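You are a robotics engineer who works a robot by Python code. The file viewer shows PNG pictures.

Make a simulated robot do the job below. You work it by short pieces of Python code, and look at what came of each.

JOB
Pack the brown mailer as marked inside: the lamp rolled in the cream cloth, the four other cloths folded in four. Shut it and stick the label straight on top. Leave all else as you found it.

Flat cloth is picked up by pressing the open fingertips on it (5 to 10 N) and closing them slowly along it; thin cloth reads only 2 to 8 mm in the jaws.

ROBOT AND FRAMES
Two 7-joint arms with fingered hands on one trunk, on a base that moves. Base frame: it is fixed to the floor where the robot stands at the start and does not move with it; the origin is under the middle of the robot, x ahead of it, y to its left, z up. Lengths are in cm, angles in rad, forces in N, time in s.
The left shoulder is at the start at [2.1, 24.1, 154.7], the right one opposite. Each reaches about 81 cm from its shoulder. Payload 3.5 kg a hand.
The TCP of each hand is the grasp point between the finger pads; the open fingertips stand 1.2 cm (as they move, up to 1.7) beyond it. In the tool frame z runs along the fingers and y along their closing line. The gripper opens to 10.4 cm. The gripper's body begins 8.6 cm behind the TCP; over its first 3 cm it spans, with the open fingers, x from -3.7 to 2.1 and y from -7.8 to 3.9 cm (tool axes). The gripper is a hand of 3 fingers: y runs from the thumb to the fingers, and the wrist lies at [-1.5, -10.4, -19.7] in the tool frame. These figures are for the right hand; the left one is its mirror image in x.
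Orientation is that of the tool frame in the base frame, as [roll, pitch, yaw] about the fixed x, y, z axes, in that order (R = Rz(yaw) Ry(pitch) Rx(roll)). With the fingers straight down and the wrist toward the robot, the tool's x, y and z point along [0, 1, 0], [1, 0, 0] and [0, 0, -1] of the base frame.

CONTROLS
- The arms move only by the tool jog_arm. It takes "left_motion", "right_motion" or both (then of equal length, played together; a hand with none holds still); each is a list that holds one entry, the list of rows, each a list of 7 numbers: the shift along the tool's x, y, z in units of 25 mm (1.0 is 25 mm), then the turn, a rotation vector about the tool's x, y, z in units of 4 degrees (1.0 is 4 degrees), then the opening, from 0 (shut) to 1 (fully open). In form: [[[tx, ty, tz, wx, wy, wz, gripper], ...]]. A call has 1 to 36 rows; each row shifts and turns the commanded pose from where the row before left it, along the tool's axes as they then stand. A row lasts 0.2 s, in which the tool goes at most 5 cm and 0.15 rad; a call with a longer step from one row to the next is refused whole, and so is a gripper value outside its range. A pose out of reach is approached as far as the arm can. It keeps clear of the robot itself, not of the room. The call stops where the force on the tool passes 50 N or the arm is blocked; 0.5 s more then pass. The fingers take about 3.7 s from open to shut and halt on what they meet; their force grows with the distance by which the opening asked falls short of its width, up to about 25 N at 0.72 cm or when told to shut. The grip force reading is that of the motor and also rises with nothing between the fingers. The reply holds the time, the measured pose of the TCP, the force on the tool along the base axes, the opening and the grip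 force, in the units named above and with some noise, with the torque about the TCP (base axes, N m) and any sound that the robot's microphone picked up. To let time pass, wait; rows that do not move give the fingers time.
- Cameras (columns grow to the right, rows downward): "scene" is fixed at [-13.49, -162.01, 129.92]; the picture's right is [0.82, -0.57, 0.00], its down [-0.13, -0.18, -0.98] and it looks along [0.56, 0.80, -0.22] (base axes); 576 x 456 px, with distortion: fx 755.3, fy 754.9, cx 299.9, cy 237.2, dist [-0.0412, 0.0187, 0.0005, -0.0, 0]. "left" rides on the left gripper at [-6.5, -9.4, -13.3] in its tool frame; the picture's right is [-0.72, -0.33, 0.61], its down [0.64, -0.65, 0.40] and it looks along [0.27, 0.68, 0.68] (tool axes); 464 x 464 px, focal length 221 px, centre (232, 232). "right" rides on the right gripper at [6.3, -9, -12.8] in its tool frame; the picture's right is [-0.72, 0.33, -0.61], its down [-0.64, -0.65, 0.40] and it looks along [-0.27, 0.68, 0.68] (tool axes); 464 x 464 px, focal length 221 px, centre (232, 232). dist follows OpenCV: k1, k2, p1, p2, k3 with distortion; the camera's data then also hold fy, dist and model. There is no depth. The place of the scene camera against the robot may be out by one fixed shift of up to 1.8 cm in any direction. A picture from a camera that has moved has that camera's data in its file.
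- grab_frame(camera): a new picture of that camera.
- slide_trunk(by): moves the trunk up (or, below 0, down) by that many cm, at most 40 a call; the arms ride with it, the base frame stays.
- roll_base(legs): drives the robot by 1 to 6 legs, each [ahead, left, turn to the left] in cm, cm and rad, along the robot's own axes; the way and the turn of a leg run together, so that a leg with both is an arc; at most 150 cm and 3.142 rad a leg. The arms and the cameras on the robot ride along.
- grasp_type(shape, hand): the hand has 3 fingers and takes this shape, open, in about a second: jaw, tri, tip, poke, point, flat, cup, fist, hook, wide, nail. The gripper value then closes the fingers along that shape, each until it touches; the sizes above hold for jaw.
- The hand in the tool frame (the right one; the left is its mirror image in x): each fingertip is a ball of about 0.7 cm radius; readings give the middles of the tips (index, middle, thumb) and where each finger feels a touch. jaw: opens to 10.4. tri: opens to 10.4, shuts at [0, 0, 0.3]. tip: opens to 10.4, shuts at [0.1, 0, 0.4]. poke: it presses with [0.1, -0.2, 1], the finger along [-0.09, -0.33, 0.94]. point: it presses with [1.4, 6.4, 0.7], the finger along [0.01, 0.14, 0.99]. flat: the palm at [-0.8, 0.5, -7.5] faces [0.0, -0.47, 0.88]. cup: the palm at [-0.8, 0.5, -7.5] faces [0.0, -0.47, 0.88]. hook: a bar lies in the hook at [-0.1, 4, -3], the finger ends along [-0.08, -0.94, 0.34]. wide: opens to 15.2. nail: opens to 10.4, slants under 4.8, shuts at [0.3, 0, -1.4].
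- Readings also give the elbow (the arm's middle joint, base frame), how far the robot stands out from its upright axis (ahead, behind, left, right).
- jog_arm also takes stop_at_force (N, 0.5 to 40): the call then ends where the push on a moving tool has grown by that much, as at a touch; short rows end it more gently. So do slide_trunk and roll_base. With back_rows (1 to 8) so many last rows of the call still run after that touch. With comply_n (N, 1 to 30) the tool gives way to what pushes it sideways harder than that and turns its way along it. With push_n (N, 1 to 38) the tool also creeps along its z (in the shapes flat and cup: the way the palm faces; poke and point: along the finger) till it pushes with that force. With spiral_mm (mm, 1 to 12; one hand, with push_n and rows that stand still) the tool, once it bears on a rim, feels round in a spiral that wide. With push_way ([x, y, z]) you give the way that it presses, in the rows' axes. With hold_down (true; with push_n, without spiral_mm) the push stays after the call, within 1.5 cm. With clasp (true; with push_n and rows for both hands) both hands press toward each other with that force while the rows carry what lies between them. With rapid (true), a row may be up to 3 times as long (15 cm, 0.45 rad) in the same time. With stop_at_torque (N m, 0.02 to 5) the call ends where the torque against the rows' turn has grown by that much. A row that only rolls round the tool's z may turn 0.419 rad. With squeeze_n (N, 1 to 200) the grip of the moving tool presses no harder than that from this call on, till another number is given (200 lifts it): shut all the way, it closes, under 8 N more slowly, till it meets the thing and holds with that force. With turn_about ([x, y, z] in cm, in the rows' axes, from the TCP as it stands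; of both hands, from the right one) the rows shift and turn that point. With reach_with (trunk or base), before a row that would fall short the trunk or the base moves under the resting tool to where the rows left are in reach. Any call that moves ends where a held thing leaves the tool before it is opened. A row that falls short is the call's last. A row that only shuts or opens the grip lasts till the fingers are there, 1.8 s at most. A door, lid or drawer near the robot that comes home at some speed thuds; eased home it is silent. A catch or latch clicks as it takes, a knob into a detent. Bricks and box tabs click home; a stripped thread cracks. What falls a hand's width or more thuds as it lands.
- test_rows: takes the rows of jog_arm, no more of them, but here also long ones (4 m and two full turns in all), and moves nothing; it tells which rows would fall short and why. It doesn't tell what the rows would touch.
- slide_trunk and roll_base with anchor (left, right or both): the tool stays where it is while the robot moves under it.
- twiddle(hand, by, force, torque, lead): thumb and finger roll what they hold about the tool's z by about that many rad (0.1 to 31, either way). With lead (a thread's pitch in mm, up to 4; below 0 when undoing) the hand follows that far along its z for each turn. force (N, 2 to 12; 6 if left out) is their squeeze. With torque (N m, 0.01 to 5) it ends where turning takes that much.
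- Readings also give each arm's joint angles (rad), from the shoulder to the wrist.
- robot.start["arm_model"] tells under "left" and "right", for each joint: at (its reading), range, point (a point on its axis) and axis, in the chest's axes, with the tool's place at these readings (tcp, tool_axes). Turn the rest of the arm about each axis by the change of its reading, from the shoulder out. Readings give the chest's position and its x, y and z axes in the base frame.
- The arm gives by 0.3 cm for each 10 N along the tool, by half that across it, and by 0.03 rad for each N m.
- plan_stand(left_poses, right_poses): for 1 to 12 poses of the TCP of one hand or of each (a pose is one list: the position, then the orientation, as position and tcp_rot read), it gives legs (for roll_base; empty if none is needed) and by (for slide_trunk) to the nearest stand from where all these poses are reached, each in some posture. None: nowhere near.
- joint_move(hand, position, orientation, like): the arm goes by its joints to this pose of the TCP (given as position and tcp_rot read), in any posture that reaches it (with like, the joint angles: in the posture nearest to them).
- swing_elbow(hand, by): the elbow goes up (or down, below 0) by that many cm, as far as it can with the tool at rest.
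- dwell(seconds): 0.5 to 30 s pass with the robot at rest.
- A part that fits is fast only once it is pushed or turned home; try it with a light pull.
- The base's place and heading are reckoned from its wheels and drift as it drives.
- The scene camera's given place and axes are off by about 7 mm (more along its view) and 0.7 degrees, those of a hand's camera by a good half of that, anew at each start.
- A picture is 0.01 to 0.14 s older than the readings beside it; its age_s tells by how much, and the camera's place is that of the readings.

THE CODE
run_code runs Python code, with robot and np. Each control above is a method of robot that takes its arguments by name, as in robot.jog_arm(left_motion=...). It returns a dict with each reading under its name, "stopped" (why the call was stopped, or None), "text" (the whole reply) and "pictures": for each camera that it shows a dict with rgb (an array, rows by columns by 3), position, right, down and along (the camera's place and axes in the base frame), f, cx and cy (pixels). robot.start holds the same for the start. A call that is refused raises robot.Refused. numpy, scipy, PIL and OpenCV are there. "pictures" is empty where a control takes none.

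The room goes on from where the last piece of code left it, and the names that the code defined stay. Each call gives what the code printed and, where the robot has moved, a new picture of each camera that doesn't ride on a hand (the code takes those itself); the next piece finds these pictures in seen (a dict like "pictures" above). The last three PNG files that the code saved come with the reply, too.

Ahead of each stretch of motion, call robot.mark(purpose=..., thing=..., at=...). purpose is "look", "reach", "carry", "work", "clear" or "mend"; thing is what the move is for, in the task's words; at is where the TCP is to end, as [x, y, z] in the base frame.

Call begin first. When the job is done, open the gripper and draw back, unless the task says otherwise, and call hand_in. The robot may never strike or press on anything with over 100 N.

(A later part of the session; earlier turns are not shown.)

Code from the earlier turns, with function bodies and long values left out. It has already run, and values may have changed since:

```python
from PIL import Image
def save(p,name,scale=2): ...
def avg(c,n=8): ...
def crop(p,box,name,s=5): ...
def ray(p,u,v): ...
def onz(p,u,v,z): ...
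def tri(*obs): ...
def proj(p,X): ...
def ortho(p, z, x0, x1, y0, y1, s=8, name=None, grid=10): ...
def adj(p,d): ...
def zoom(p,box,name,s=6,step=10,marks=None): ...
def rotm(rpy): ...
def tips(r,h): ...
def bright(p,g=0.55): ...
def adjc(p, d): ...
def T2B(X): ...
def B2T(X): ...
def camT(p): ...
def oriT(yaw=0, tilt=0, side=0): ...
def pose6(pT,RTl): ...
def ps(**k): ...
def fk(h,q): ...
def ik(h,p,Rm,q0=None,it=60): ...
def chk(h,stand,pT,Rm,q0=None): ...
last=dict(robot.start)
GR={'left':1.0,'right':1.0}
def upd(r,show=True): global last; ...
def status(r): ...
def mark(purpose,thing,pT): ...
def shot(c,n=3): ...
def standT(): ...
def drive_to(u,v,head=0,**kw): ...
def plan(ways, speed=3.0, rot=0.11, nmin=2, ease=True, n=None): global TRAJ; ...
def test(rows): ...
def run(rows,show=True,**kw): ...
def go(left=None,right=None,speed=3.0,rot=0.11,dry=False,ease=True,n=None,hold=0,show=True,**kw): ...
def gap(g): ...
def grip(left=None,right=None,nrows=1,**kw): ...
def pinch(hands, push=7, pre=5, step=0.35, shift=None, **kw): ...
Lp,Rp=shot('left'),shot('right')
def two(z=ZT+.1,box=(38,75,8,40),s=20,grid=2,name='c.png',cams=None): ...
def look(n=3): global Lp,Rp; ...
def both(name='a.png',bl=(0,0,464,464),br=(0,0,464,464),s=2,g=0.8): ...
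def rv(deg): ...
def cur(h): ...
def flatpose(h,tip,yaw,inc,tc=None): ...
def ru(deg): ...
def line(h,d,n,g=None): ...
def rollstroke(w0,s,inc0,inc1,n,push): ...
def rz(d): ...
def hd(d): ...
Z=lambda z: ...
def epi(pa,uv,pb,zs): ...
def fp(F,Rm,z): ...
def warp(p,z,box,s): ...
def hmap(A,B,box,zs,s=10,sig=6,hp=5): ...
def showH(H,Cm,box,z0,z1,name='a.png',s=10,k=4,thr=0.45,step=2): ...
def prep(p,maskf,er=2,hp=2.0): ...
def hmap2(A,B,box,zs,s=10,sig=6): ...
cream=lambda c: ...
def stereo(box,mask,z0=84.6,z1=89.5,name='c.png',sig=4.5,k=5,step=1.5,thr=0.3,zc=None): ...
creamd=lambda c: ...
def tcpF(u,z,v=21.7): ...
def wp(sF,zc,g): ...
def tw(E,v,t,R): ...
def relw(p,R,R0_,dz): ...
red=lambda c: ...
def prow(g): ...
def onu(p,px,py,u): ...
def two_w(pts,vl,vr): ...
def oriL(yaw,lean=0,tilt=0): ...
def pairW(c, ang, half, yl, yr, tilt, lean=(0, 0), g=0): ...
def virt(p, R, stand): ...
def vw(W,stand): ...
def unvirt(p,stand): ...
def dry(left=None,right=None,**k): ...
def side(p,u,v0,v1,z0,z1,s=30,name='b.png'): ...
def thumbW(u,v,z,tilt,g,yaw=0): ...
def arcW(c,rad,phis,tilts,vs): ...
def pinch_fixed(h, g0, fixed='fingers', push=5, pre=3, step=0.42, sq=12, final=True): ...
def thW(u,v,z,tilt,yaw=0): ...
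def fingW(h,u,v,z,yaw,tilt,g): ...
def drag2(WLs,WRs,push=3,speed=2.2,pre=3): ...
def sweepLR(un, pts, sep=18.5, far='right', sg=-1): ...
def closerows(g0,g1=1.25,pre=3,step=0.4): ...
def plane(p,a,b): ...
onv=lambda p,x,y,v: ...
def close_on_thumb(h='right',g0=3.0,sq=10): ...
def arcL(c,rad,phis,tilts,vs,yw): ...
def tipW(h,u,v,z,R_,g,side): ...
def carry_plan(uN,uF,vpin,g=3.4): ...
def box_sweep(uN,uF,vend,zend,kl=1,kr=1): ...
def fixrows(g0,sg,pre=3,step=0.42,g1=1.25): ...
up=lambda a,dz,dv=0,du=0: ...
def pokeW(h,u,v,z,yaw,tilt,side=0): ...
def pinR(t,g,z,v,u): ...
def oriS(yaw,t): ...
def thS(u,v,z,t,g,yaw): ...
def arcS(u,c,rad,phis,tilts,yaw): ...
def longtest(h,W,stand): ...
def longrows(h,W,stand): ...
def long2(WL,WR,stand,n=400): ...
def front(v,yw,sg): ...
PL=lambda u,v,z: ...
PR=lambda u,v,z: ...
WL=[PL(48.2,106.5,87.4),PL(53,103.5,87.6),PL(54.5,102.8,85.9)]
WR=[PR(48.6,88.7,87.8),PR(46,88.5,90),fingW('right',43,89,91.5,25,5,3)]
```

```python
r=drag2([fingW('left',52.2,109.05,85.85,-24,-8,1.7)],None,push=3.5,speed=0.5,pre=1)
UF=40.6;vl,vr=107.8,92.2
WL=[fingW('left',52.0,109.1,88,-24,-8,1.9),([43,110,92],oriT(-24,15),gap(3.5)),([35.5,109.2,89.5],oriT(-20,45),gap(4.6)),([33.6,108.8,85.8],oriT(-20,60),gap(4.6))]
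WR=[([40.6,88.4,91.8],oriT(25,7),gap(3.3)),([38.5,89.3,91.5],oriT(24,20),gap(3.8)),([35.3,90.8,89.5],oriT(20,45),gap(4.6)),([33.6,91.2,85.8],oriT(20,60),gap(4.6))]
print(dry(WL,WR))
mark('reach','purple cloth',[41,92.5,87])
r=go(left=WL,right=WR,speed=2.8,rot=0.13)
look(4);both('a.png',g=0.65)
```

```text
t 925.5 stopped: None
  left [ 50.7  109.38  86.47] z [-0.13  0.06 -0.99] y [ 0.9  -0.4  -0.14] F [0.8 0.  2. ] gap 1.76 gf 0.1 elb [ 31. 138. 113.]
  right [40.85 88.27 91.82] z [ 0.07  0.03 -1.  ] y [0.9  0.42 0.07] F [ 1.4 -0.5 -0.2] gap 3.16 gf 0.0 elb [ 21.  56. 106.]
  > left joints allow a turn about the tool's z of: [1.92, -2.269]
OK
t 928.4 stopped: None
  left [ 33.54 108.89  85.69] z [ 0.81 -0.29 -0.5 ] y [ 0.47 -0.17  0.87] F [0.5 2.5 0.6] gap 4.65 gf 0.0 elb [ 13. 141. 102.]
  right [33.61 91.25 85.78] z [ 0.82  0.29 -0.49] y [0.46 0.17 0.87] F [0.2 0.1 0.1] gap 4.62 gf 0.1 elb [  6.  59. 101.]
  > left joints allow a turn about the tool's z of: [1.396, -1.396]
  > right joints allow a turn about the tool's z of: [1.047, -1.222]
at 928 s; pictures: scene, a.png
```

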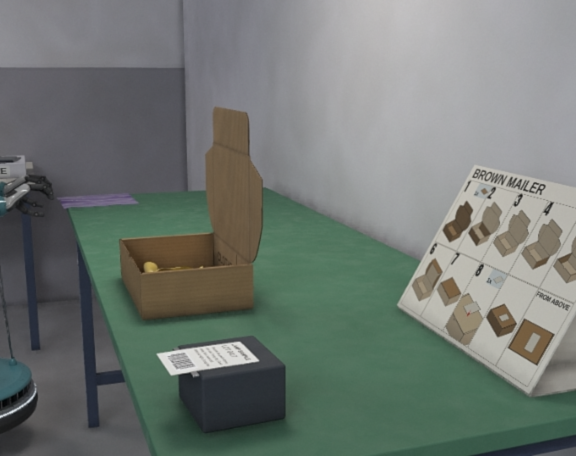

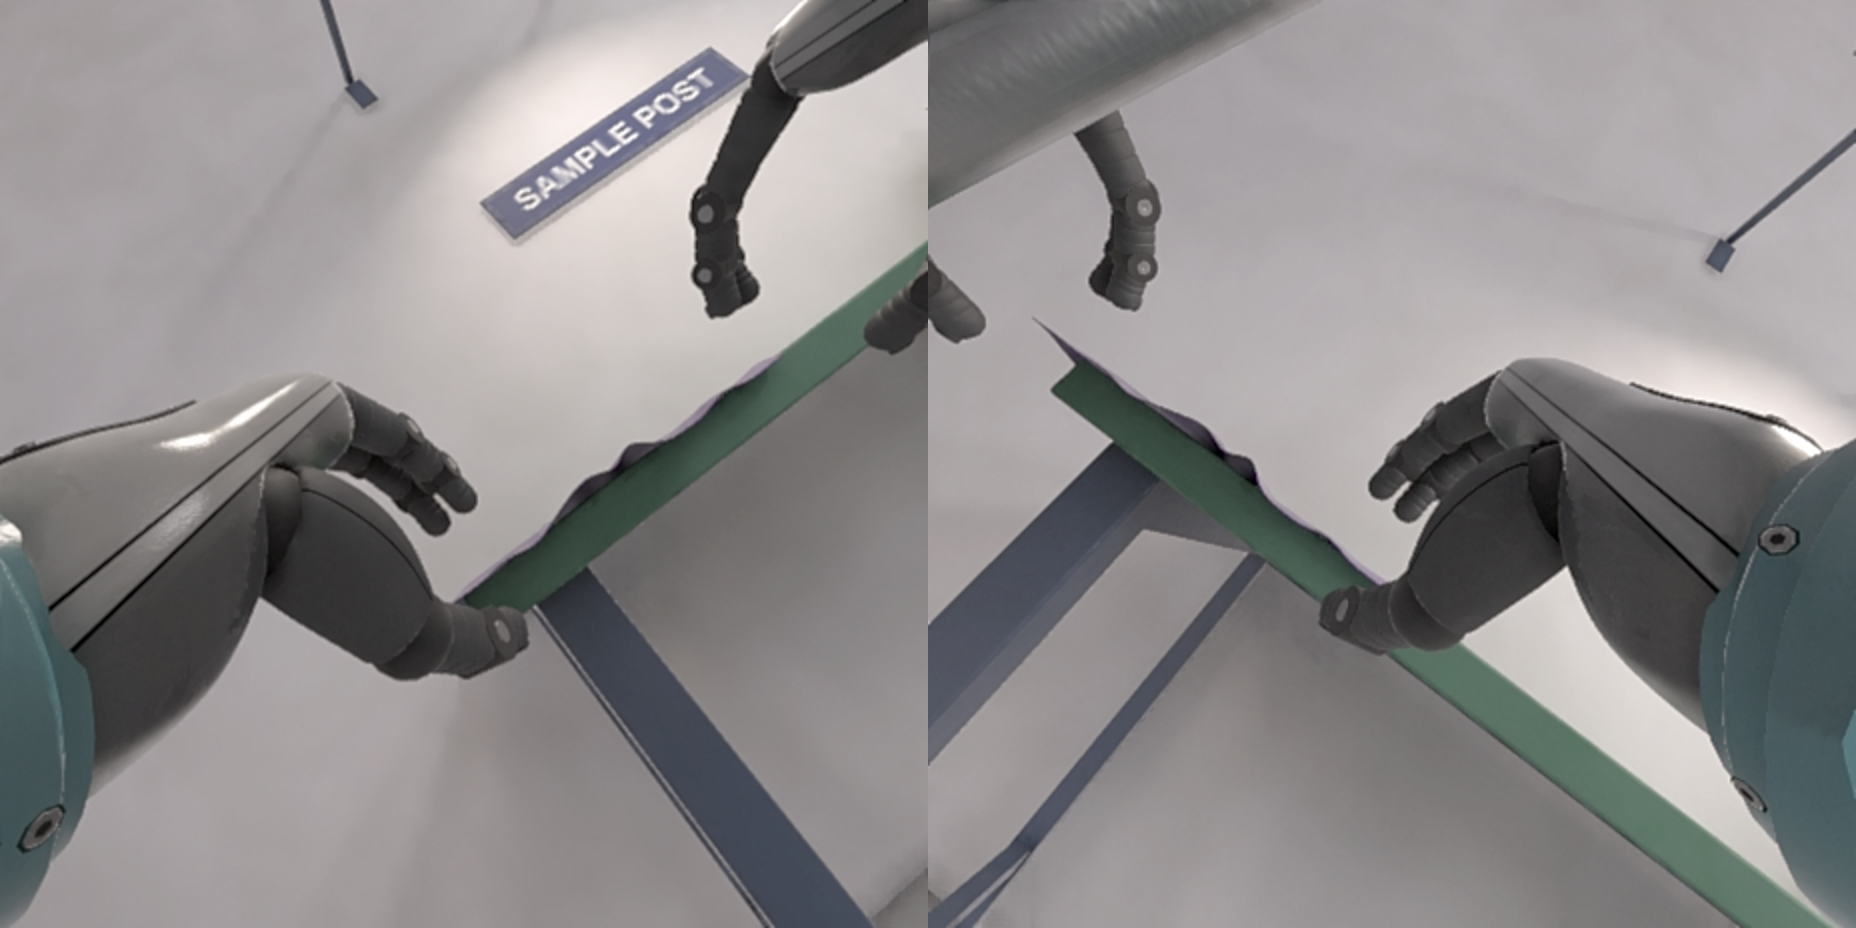

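```python
def camrel(p0,R_,st):
    return np.array(p0)+R_@[6.3,-9,-12.8]-[st[0],st[1],0],R_@[-0.72,0.33,-0.61],R_@[-0.64,-0.65,0.40],R_@[-0.27,0.68,0.68]
def plane(c,a,b):
    d=[c[3]+c[1]*(x-232)/221+c[2]*(y-232)/221 for x,y in(a,b)];n=np.cross(*d);return n/np.linalg.norm(n)
c1=camrel([34.33,17.2,86.09],oriT(15,60),(9.64,36.0));c2=camrel(cur('right')[0],cur('right')[1],standT()[0])
n1a,n1b=plane(c1,(0,204),(218,16)),plane(c1,(0,250),(242,22));n2a,n2b=plane(c2,(0,105),(195,0)),plane(c2,(0,22),(40,0))
print('cams',c1[0].round(1),c2[0].round(1),'ang',np.degrees(np.arccos(abs(n1a@n1b))),np.degrees(np.arccos(abs(n2a@n2b))))
n1=(n1a+n1b*np.sign(n1a@n1b));n2=(n2a+n2b*np.sign(n2a@n2b))
for z in(75,80,85,90,95,100):
    A=np.array([n1[:2],n2[:2]]);b=np.array([n1@c1[0]-n1[2]*z,n2@c2[0]-n2[2]*z]);print(z,np.linalg.solve(A,b).round(1))
print(last['left_force'],last['left_moment'],last['right_force'],Lp['position']-[*standT()[0],0])
S=shot('scene',2);Image.fromarray(bright(S,0.6)['rgb']).crop((0,120,140,330)).resize((700,1050),Image.BICUBIC).save('s.png')
both('a.png',(0,0,464,464),(0,0,232,232),2,0.9)
```

```text
cams [  8.  -16.7  84.7] [13.8 -7.6 84.3] ang 5.017204537504915 8.175411056830171
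75 [  6.2 -18.1]
80 [  7.  -17.5]
85 [  7.7 -17. ]
90 [  8.4 -16.4]
95 [  9.2 -15.9]
100 [  9.9 -15.3]
[1.2, 2.3, 0.6] [0.04, 0.13, -0.33] [0.2, 0.1, 0.1] [12.804  8.597 84.434]
at 928 s; pictures: s.png, a.png
```

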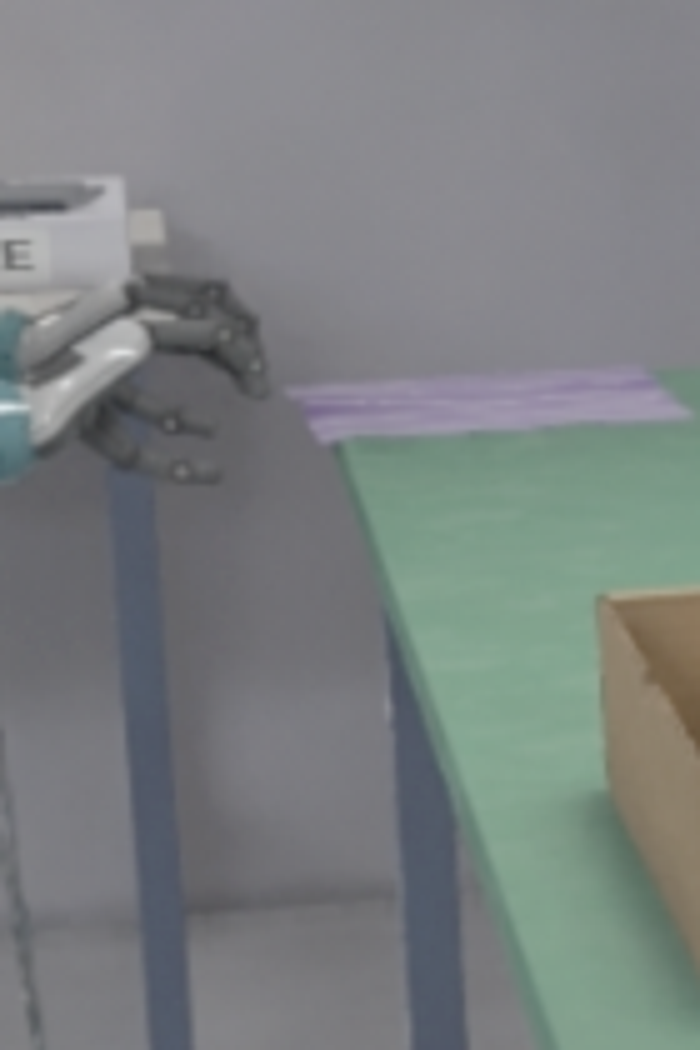

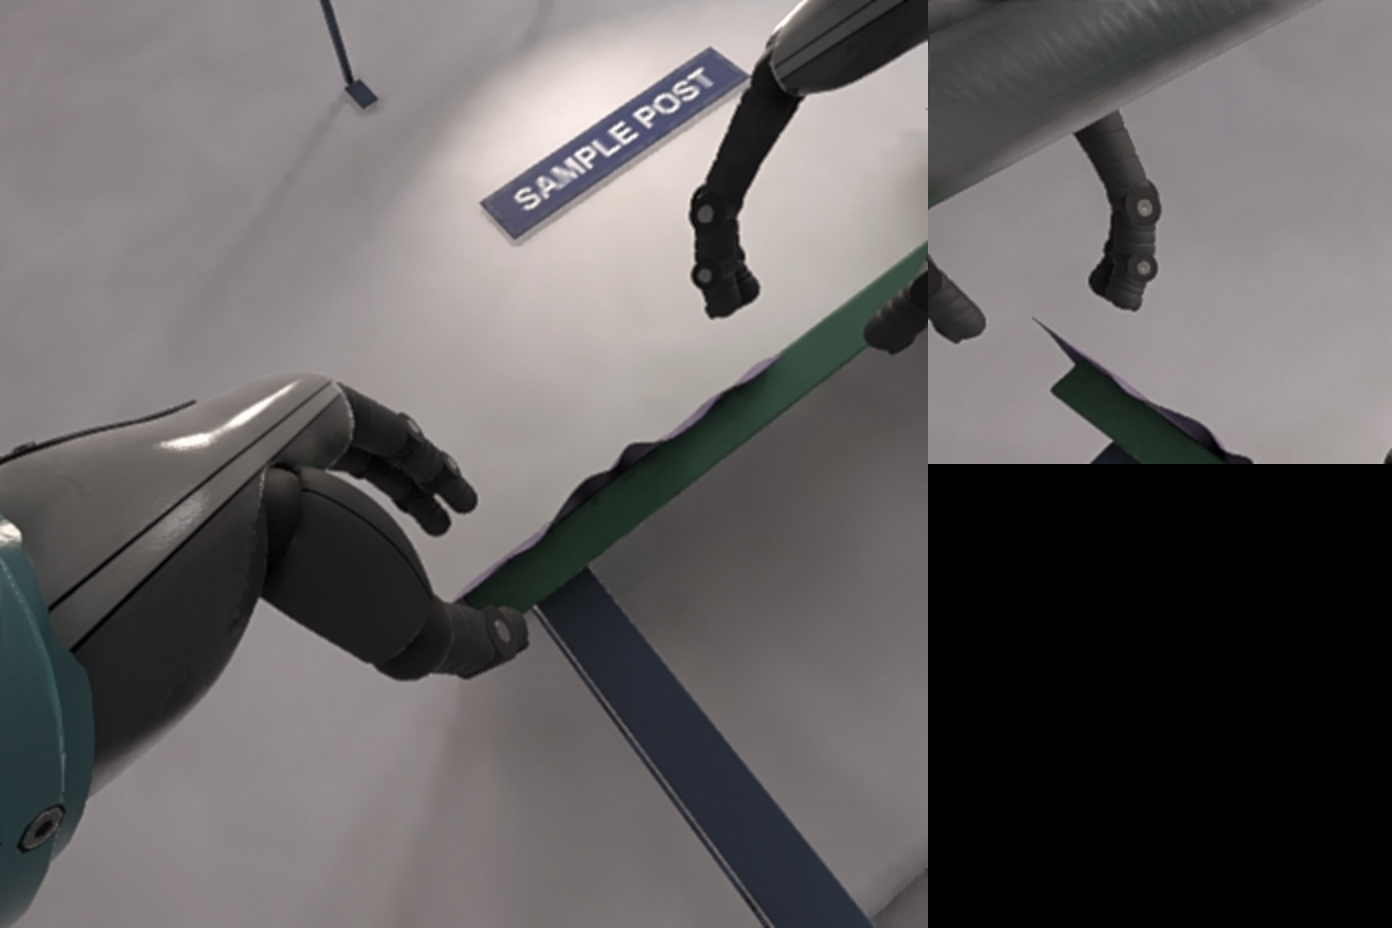

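```python
def scoopF(v,yw): return [thumbW(UF-3.6,v,82.5,65,4.6,yw),thumbW(UF-1.15,v,82.9,66,4.6,yw),thumbW(UF-1.1,v,84.5,63,4.0,yw),thumbW(UF-0.75,v,85.6,57,3.3,yw),thumbW(UF-0.35,v,86.0,55,3.0,yw)]
WL,WR=scoopF(vl,-20),scoopF(vr,20)
print(dry(WL,WR))
r=go(left=WL,right=WR,speed=1.3,stop_at_force=8)
print([B2T(x).round(2) for x in tips(last,'left')],[B2T(x).round(2) for x in tips(last,'right')])
look(4);both('a.png',(100,120,400,420),(64,120,364,420),3,0.65)
```

```text
OK
t 932.9 stopped: stopped in row 11 (left hand): the force on the tool changed by as much as was asked; the commanded pose now lies on the row's line, as far along as the tool got
  left [ 40.47 107.35  87.38] z [ 0.8  -0.3  -0.52] y [ 0.49 -0.18  0.86] F [1.  2.9 0.5] gap 2.16 gf 8.6 elb [ 15. 140. 102.]
  right [40.73 92.64 87.66] z [ 0.81  0.3  -0.51] y [0.48 0.18 0.86] F [ 0.3  0.3 -0.4] gap 2.6 gf 10.5 elb [  9.  61. 100.]
  > left joints allow a turn about the tool's z of: [4.712, -2.618]
  > right joints allow a turn about the tool's z of: [1.571, -1.047]
  > stopped in row 11 (left hand): the force on the tool changed by as much as was asked; the commanded pose now lies on the row's line, as far along as the tool got
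[array([ 41.15, 106.48,  88.52]), array([ 41.91, 107.96,  88.67]), array([ 40.02, 107.41,  86.41])] [array([41.39, 93.54, 88.85]), array([42.33, 92.04, 89.21]), array([40.2 , 92.48, 86.46])]
at 934 s; pictures: scene, a.png
```

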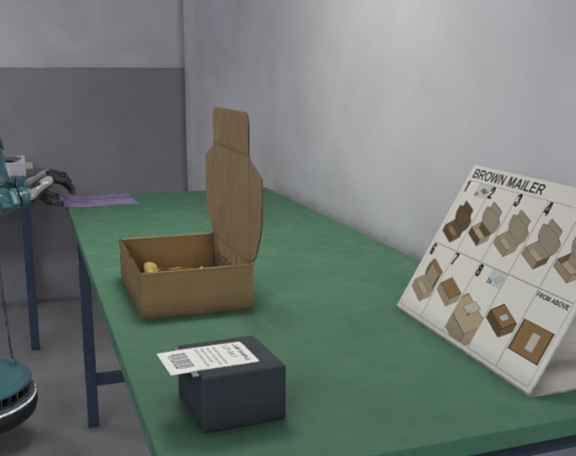

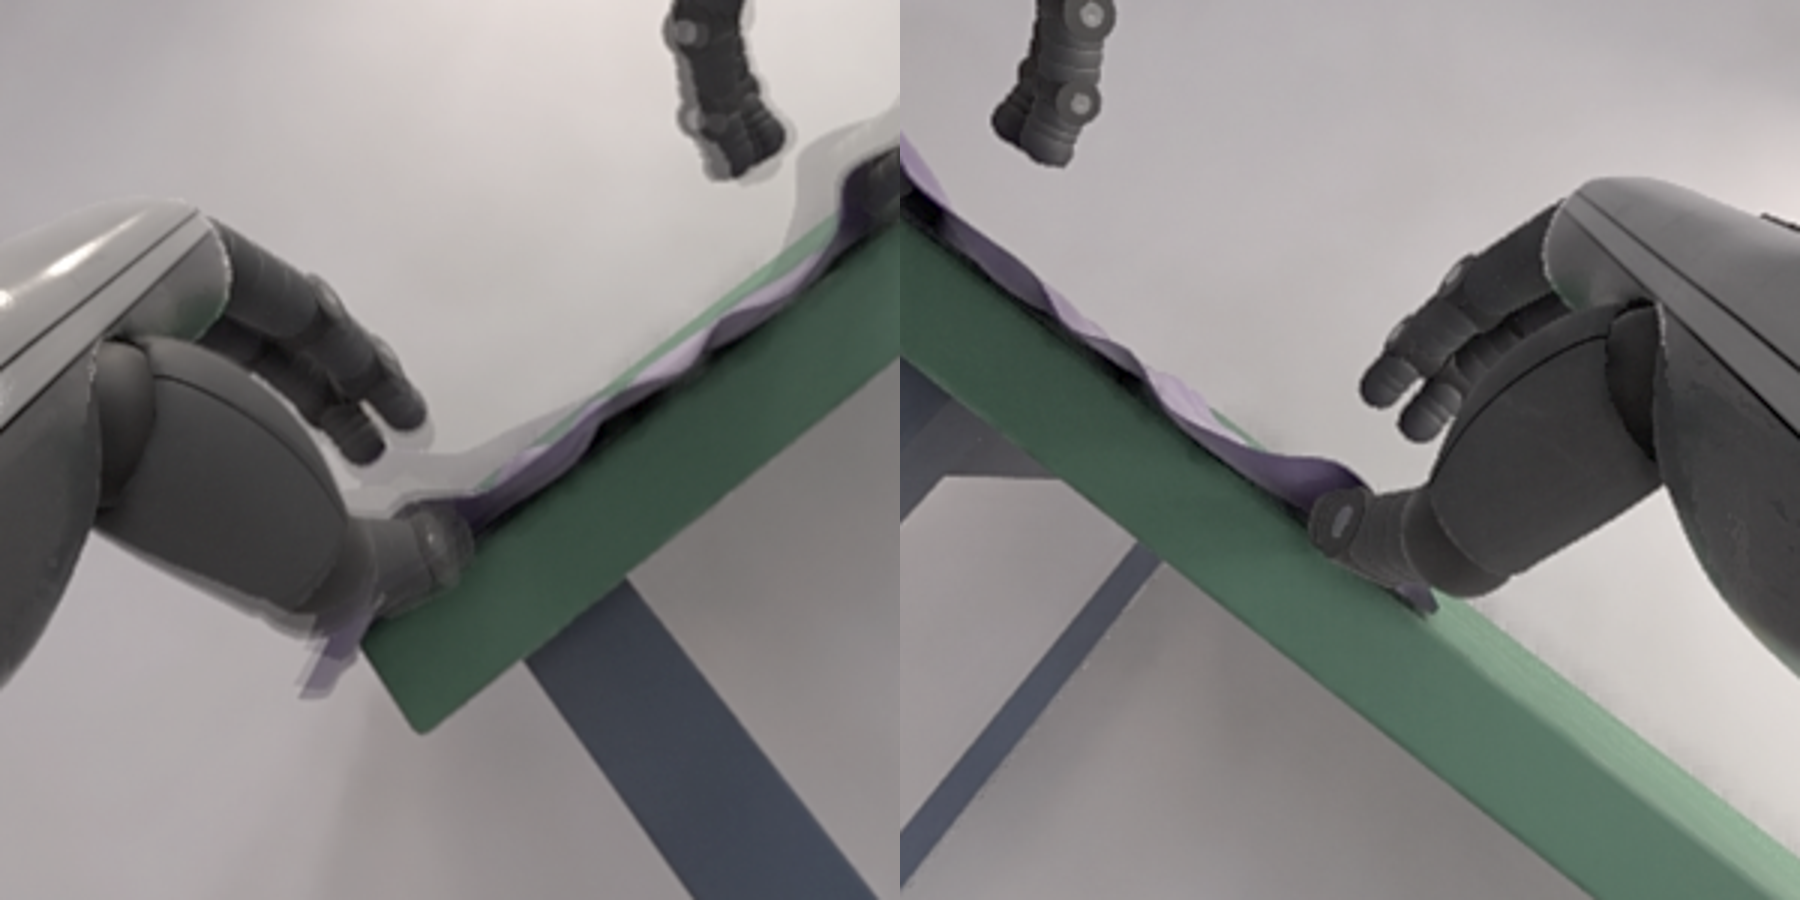

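```python
r=upd(robot.dwell(seconds=0.5))
print([B2T(x).round(2) for x in tips(last,'left')],[B2T(x).round(2) for x in tips(last,'right')],GR)
look(4);both('a.png',(130,200,330,400),(134,200,334,400),4.5,0.55)
S=shot('scene',4);Image.fromarray(bright(S,0.6)['rgb']).crop((30,160,150,230)).resize((1200,700),Image.BICUBIC).save('s.png')
```

```text
t 934.2 stopped: None
  left [ 40.4  107.33  87.32] z [ 0.8  -0.3  -0.52] y [ 0.49 -0.18  0.86] F [0.3 2.6 4.5] gap 2.96 gf 0.2 elb [ 15. 140. 102.]
  right [40.65 92.62 87.69] z [ 0.81  0.3  -0.51] y [0.48 0.18 0.86] F [-0.3  0.2  2. ] gap 2.85 gf 0.0 elb [  9.  61. 100.]
  > left_mean force: [1.15, 2.45, 4.16]
  > left_touch: [-, -, [0.0, -2.34, 1.16]]
  > right_mean force: [-0.36, 0.14, 1.65]
  > right_touch: [-, -, [0.04, -2.42, 1.16]]
[array([ 41.54, 106.2 ,  89.18]), array([ 42.17, 107.86,  89.22]), array([ 39.57, 107.61,  85.64])] [array([41.8 , 93.69, 89.41]), array([42.41, 92.09, 89.4 ]), array([39.85, 92.28, 85.79])] {'left': 0.2895752895752896, 'right': 0.2895752895752896}
at 934 s; pictures: scene, a.png, s.png
```

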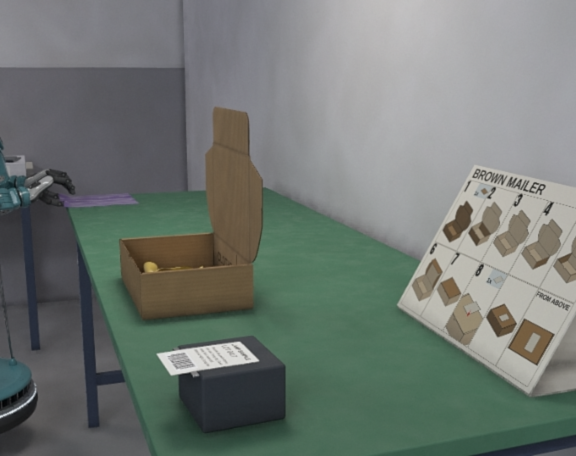

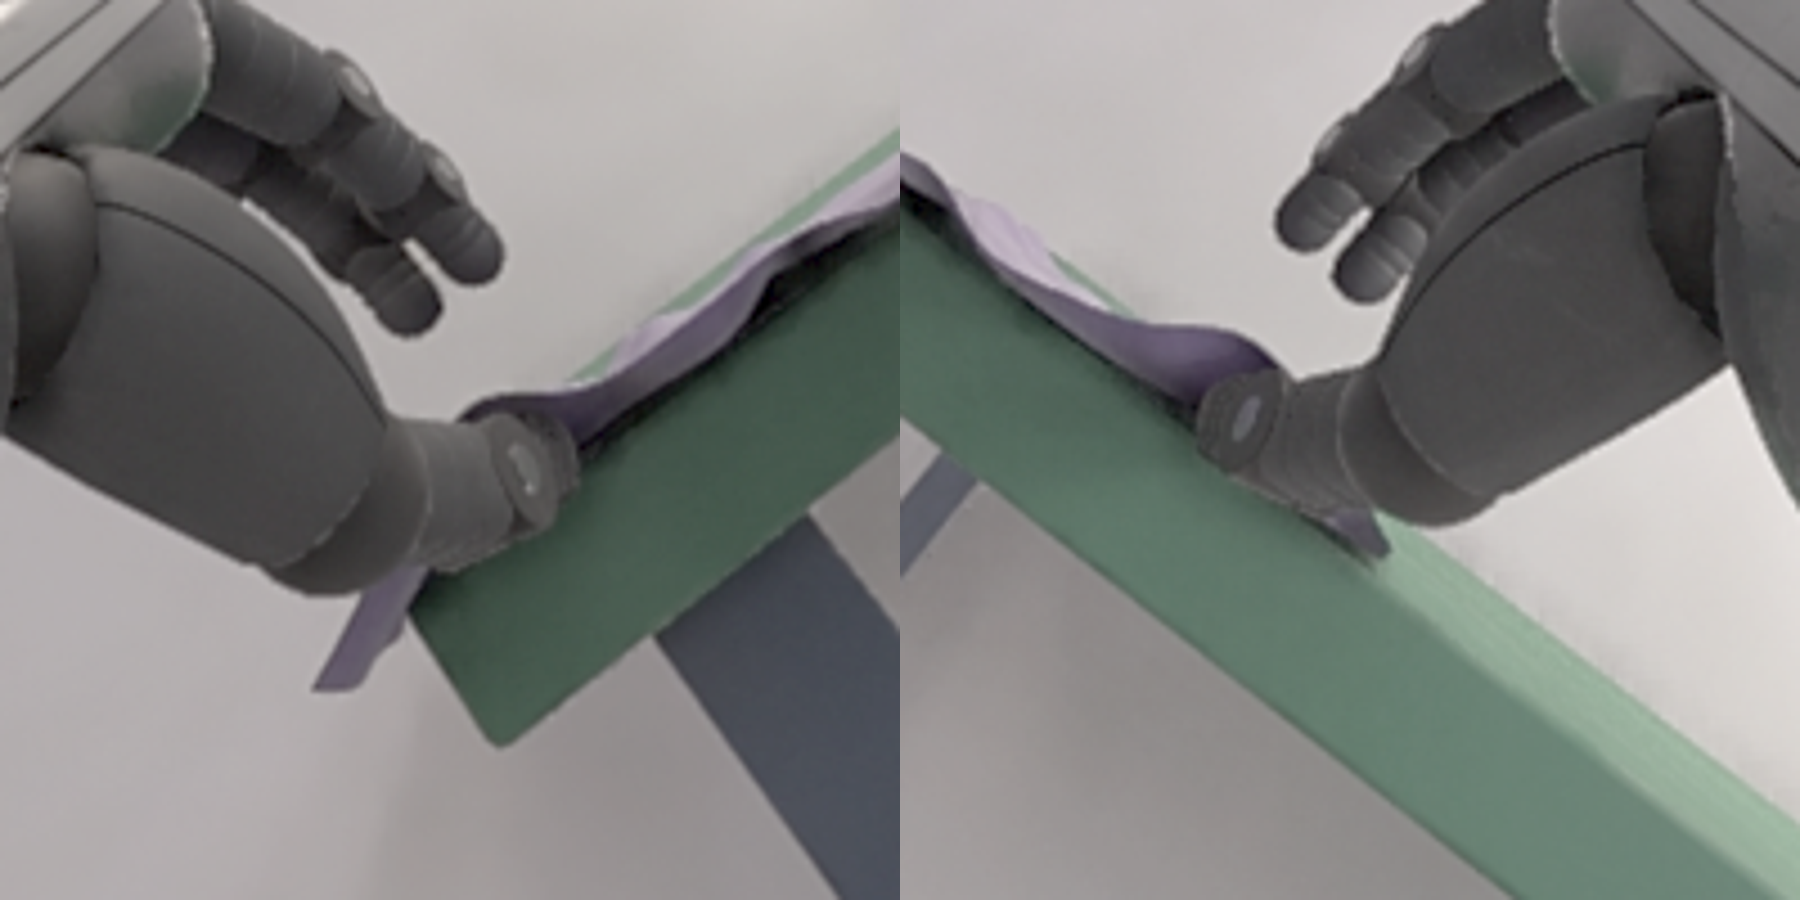

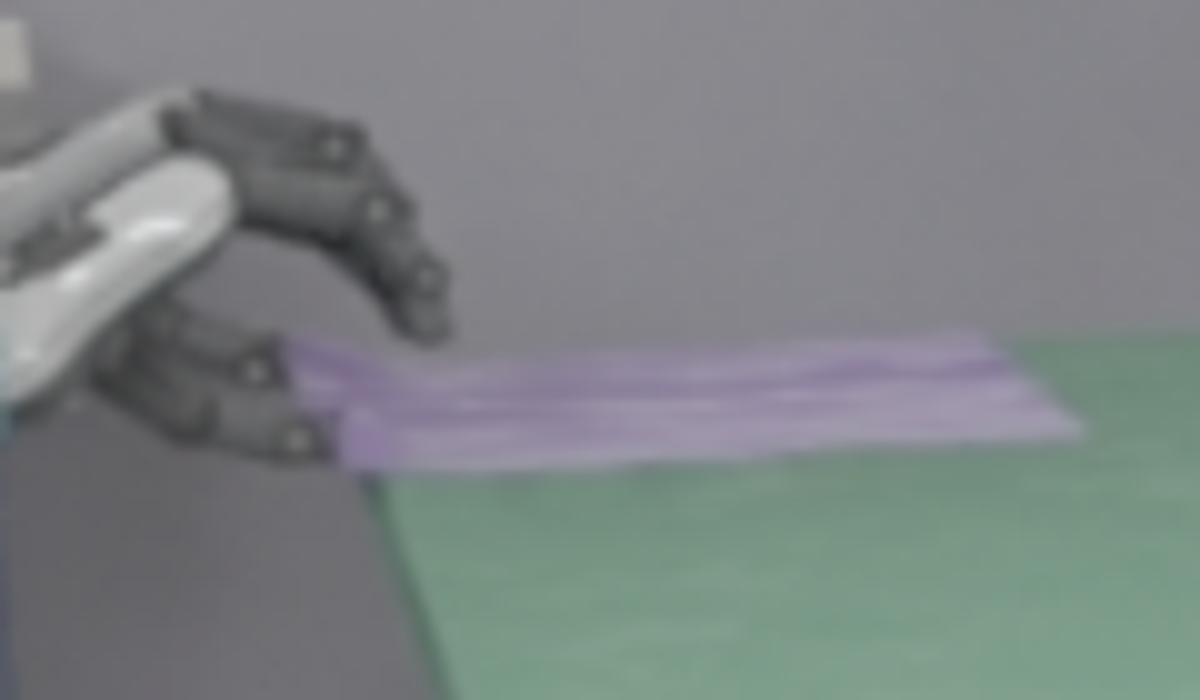

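```python
g_=3.0
r=go(left=[thumbW(39.6,vl-0.1,86.1,56,g_,-20),thumbW(40.7,vl-0.1,86.15,55,g_,-20)],right=[thumbW(39.85,vr+0.1,86.1,56,g_,20),thumbW(40.8,vr+0.1,86.15,55,g_,20)],speed=0.7)
look(3);both('b.png',(130,200,330,400),(134,200,334,400),4.5,0.55)
gs=[3.0,2.5,2.0,1.6,1.25];rr=[prow(x) for x in gs[1:]]
for i in range(len(rr)): rr[i][1]=-(gs[i]-gs[i+1])/2/2.5
rr+=[[0,-0.55/2.5,0,0,0,0,gap(0.5)],prow(0),prow(0)]
mark('work','purple cloth',[41,92.4,87])
r=run({'left':[list(x) for x in rr],'right':[list(x) for x in rr]},squeeze_n=10)
print([B2T(x).round(2) for x in tips(last,'left')],[B2T(x).round(2) for x in tips(last,'right')])
look(4);both('a.png',(130,200,330,400),(134,200,334,400),4.5,0.55)
S=shot('scene',4);Image.fromarray(bright(S,0.6)['rgb']).crop((30,160,150,230)).resize((1200,700),Image.BICUBIC).save('s.png')
```

```text
t 935.6 stopped: None
  left [ 41.79 107.33  88.39] z [ 0.77 -0.28 -0.58] y [ 0.54 -0.2   0.82] F [0.5 2.4 0.3] gap 2.85 gf 0.0 elb [ 16. 141. 103.]
  right [41.87 92.67 88.18] z [ 0.77  0.28 -0.57] y [0.54 0.2  0.82] F [-0.2 -0.3 -0.6] gap 3.12 gf 0.0 elb [  9.  60. 100.]
  > left joints allow a turn about the tool's z of: [4.887, -2.443]
  > right joints allow a turn about the tool's z of: [1.396, -4.887]
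t 938.8 stopped: None
  left [ 40.97 107.63  87.2 ] z [ 0.77 -0.28 -0.58] y [ 0.54 -0.2   0.82] F [0.3 2.2 1.5] gap 0.0 gf 10.9 elb [ 15. 141. 103.]
  right [41.1  92.42 87.03] z [ 0.77  0.28 -0.57] y [0.54 0.2  0.82] F [ 0.2  0.4 -0.1] gap 0.0 gf 9.9 elb [  8.  60. 100.]
  > left_mean force: [1.16, 2.08, 1.09]
  > right_mean force: [0.41, 0.18, -0.34]
  > left joints allow a turn about the tool's z of: [4.712, -2.618]
  > right joints allow a turn about the tool's z of: [1.571, -4.712]
[array([ 41.35, 106.95,  87.24]), array([ 41.77, 108.53,  87.21]), array([ 40.97, 107.83,  86.39])] [array([41.37, 93.17, 87.22]), array([41.87, 91.51, 87.06]), array([40.8 , 92.39, 86.27])]
at 939 s; pictures: scene, b.png, a.png, s.png
```

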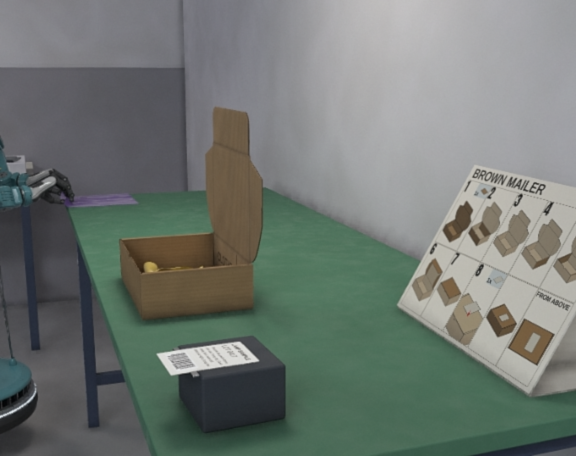

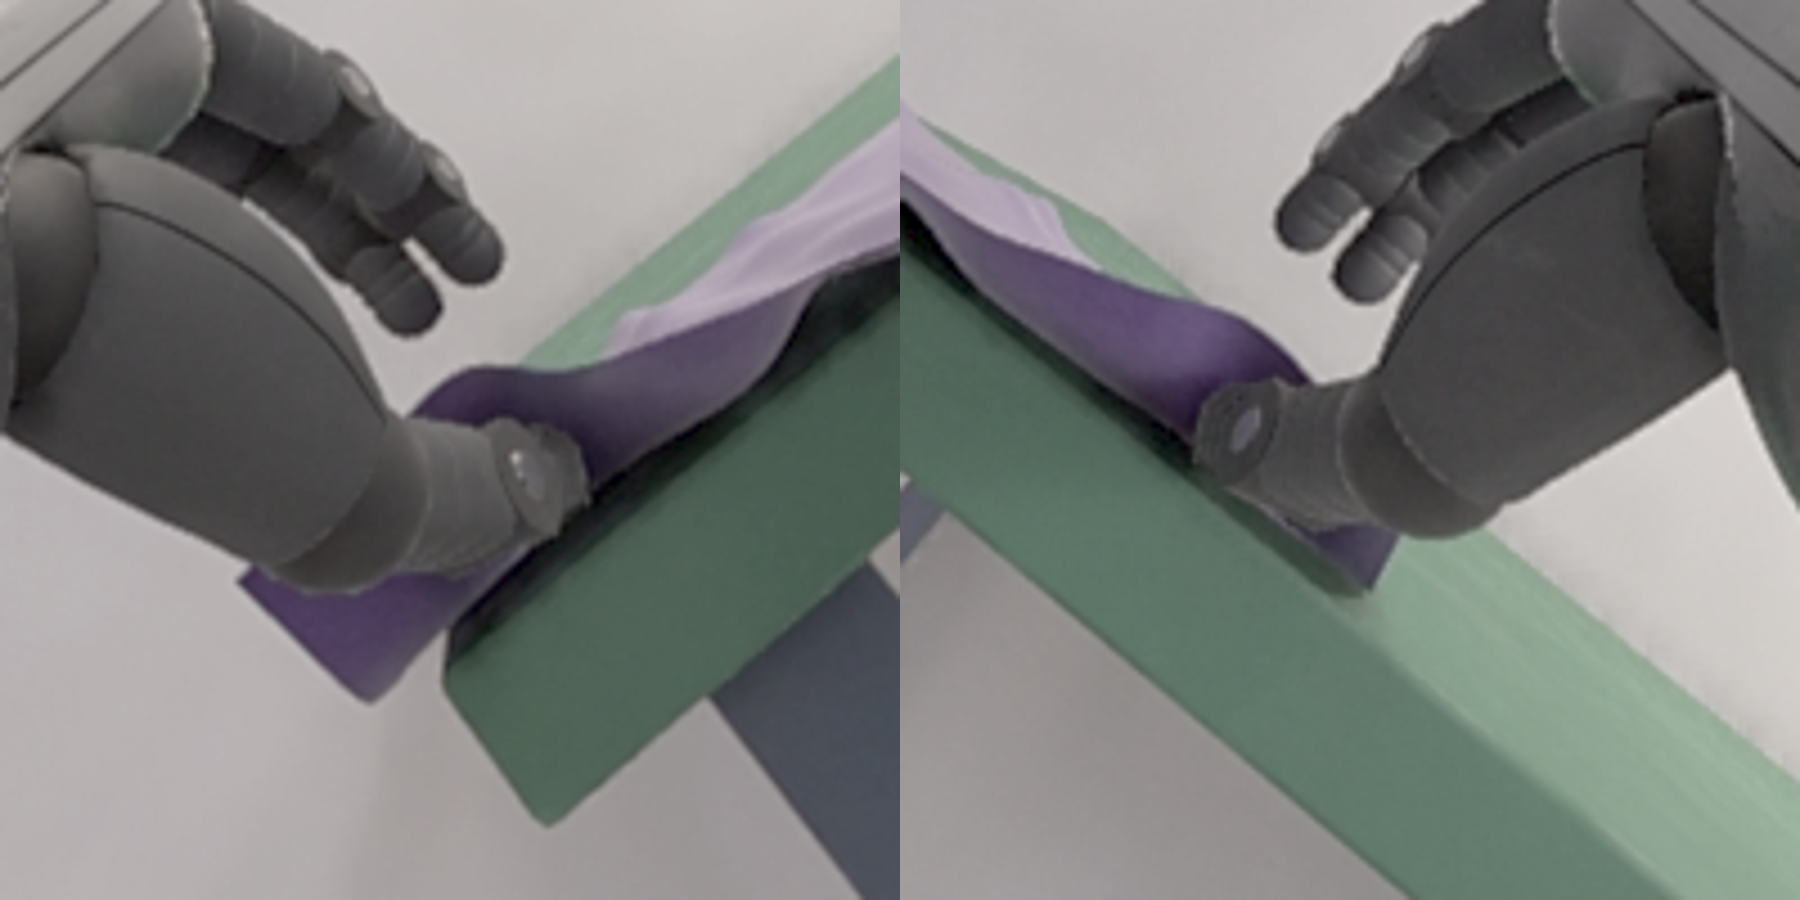

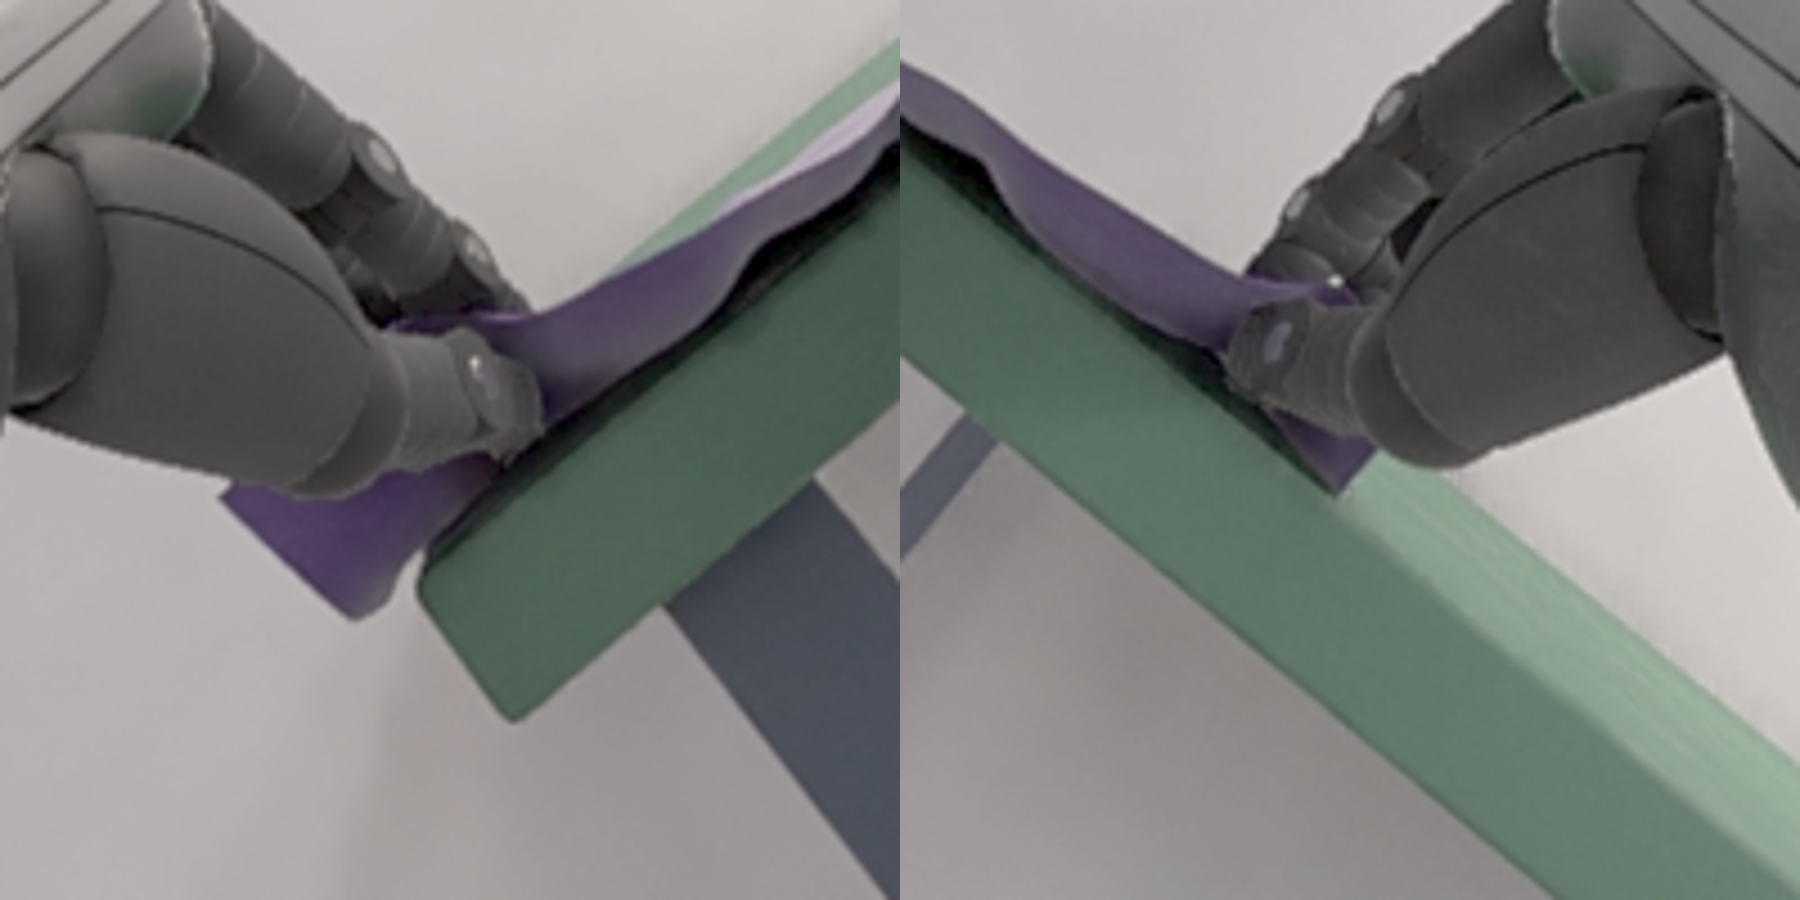

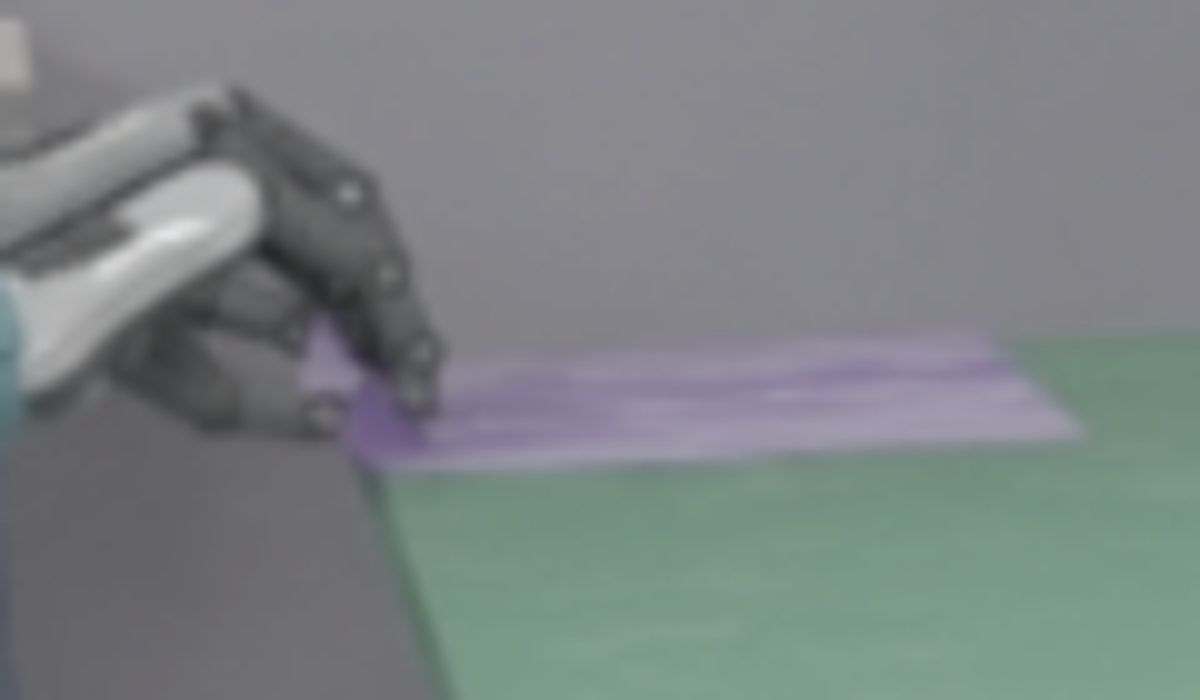

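```python
c=(50.3,85.5);ph=(25,46,72,92,115,135,152);tl=(50,42,25,8,-5,-13,-18)
WL=[arcL(c,rad,(f,),(t,),(107.75,),-20)[0] for f,t,rad in zip(ph,tl,(9.6,9.8,9.9,10,10.1,10.2,10.2))]
WR=[arcL(c,rad,(f,),(t,),(92.3,),20)[0] for f,t,rad in zip(ph,tl,(9.6,9.8,9.9,10,10.1,10.2,10.2))]
print(dry(WL,WR,speed=2.0))
mark('work','purple cloth',[60.6,92.3,87])
r=go(left=WL,right=WR,speed=2.0)
look(4);both('a.png',g=0.65);two(85.1,(44,70,84,118),22,2,'c.png',cams=(bright(Lp,0.55),bright(Rp,0.55)))
```

```text
OK
t 942.6 stopped: None
  left [ 59.26 107.74  90.29] z [-0.33 -0.28 -0.9 ] y [ 0.94 -0.2  -0.28] F [-0.8 -0.8  0.1] gap 0.0 gf 10.0 elb [ 34. 133. 115.]
  right [59.28 92.23 90.3 ] z [-0.32  0.28 -0.9 ] y [ 0.94  0.2  -0.28] F [ 1.  -1.   0.2] gap 0.0 gf 10.0 elb [ 33.  68. 110.]
  > left joints allow a turn about the tool's z of: [0.873, -1.222]
  > right joints allow a turn about the tool's z of: [1.222, -0.873]
at 943 s; pictures: scene, a.png, c.png
```

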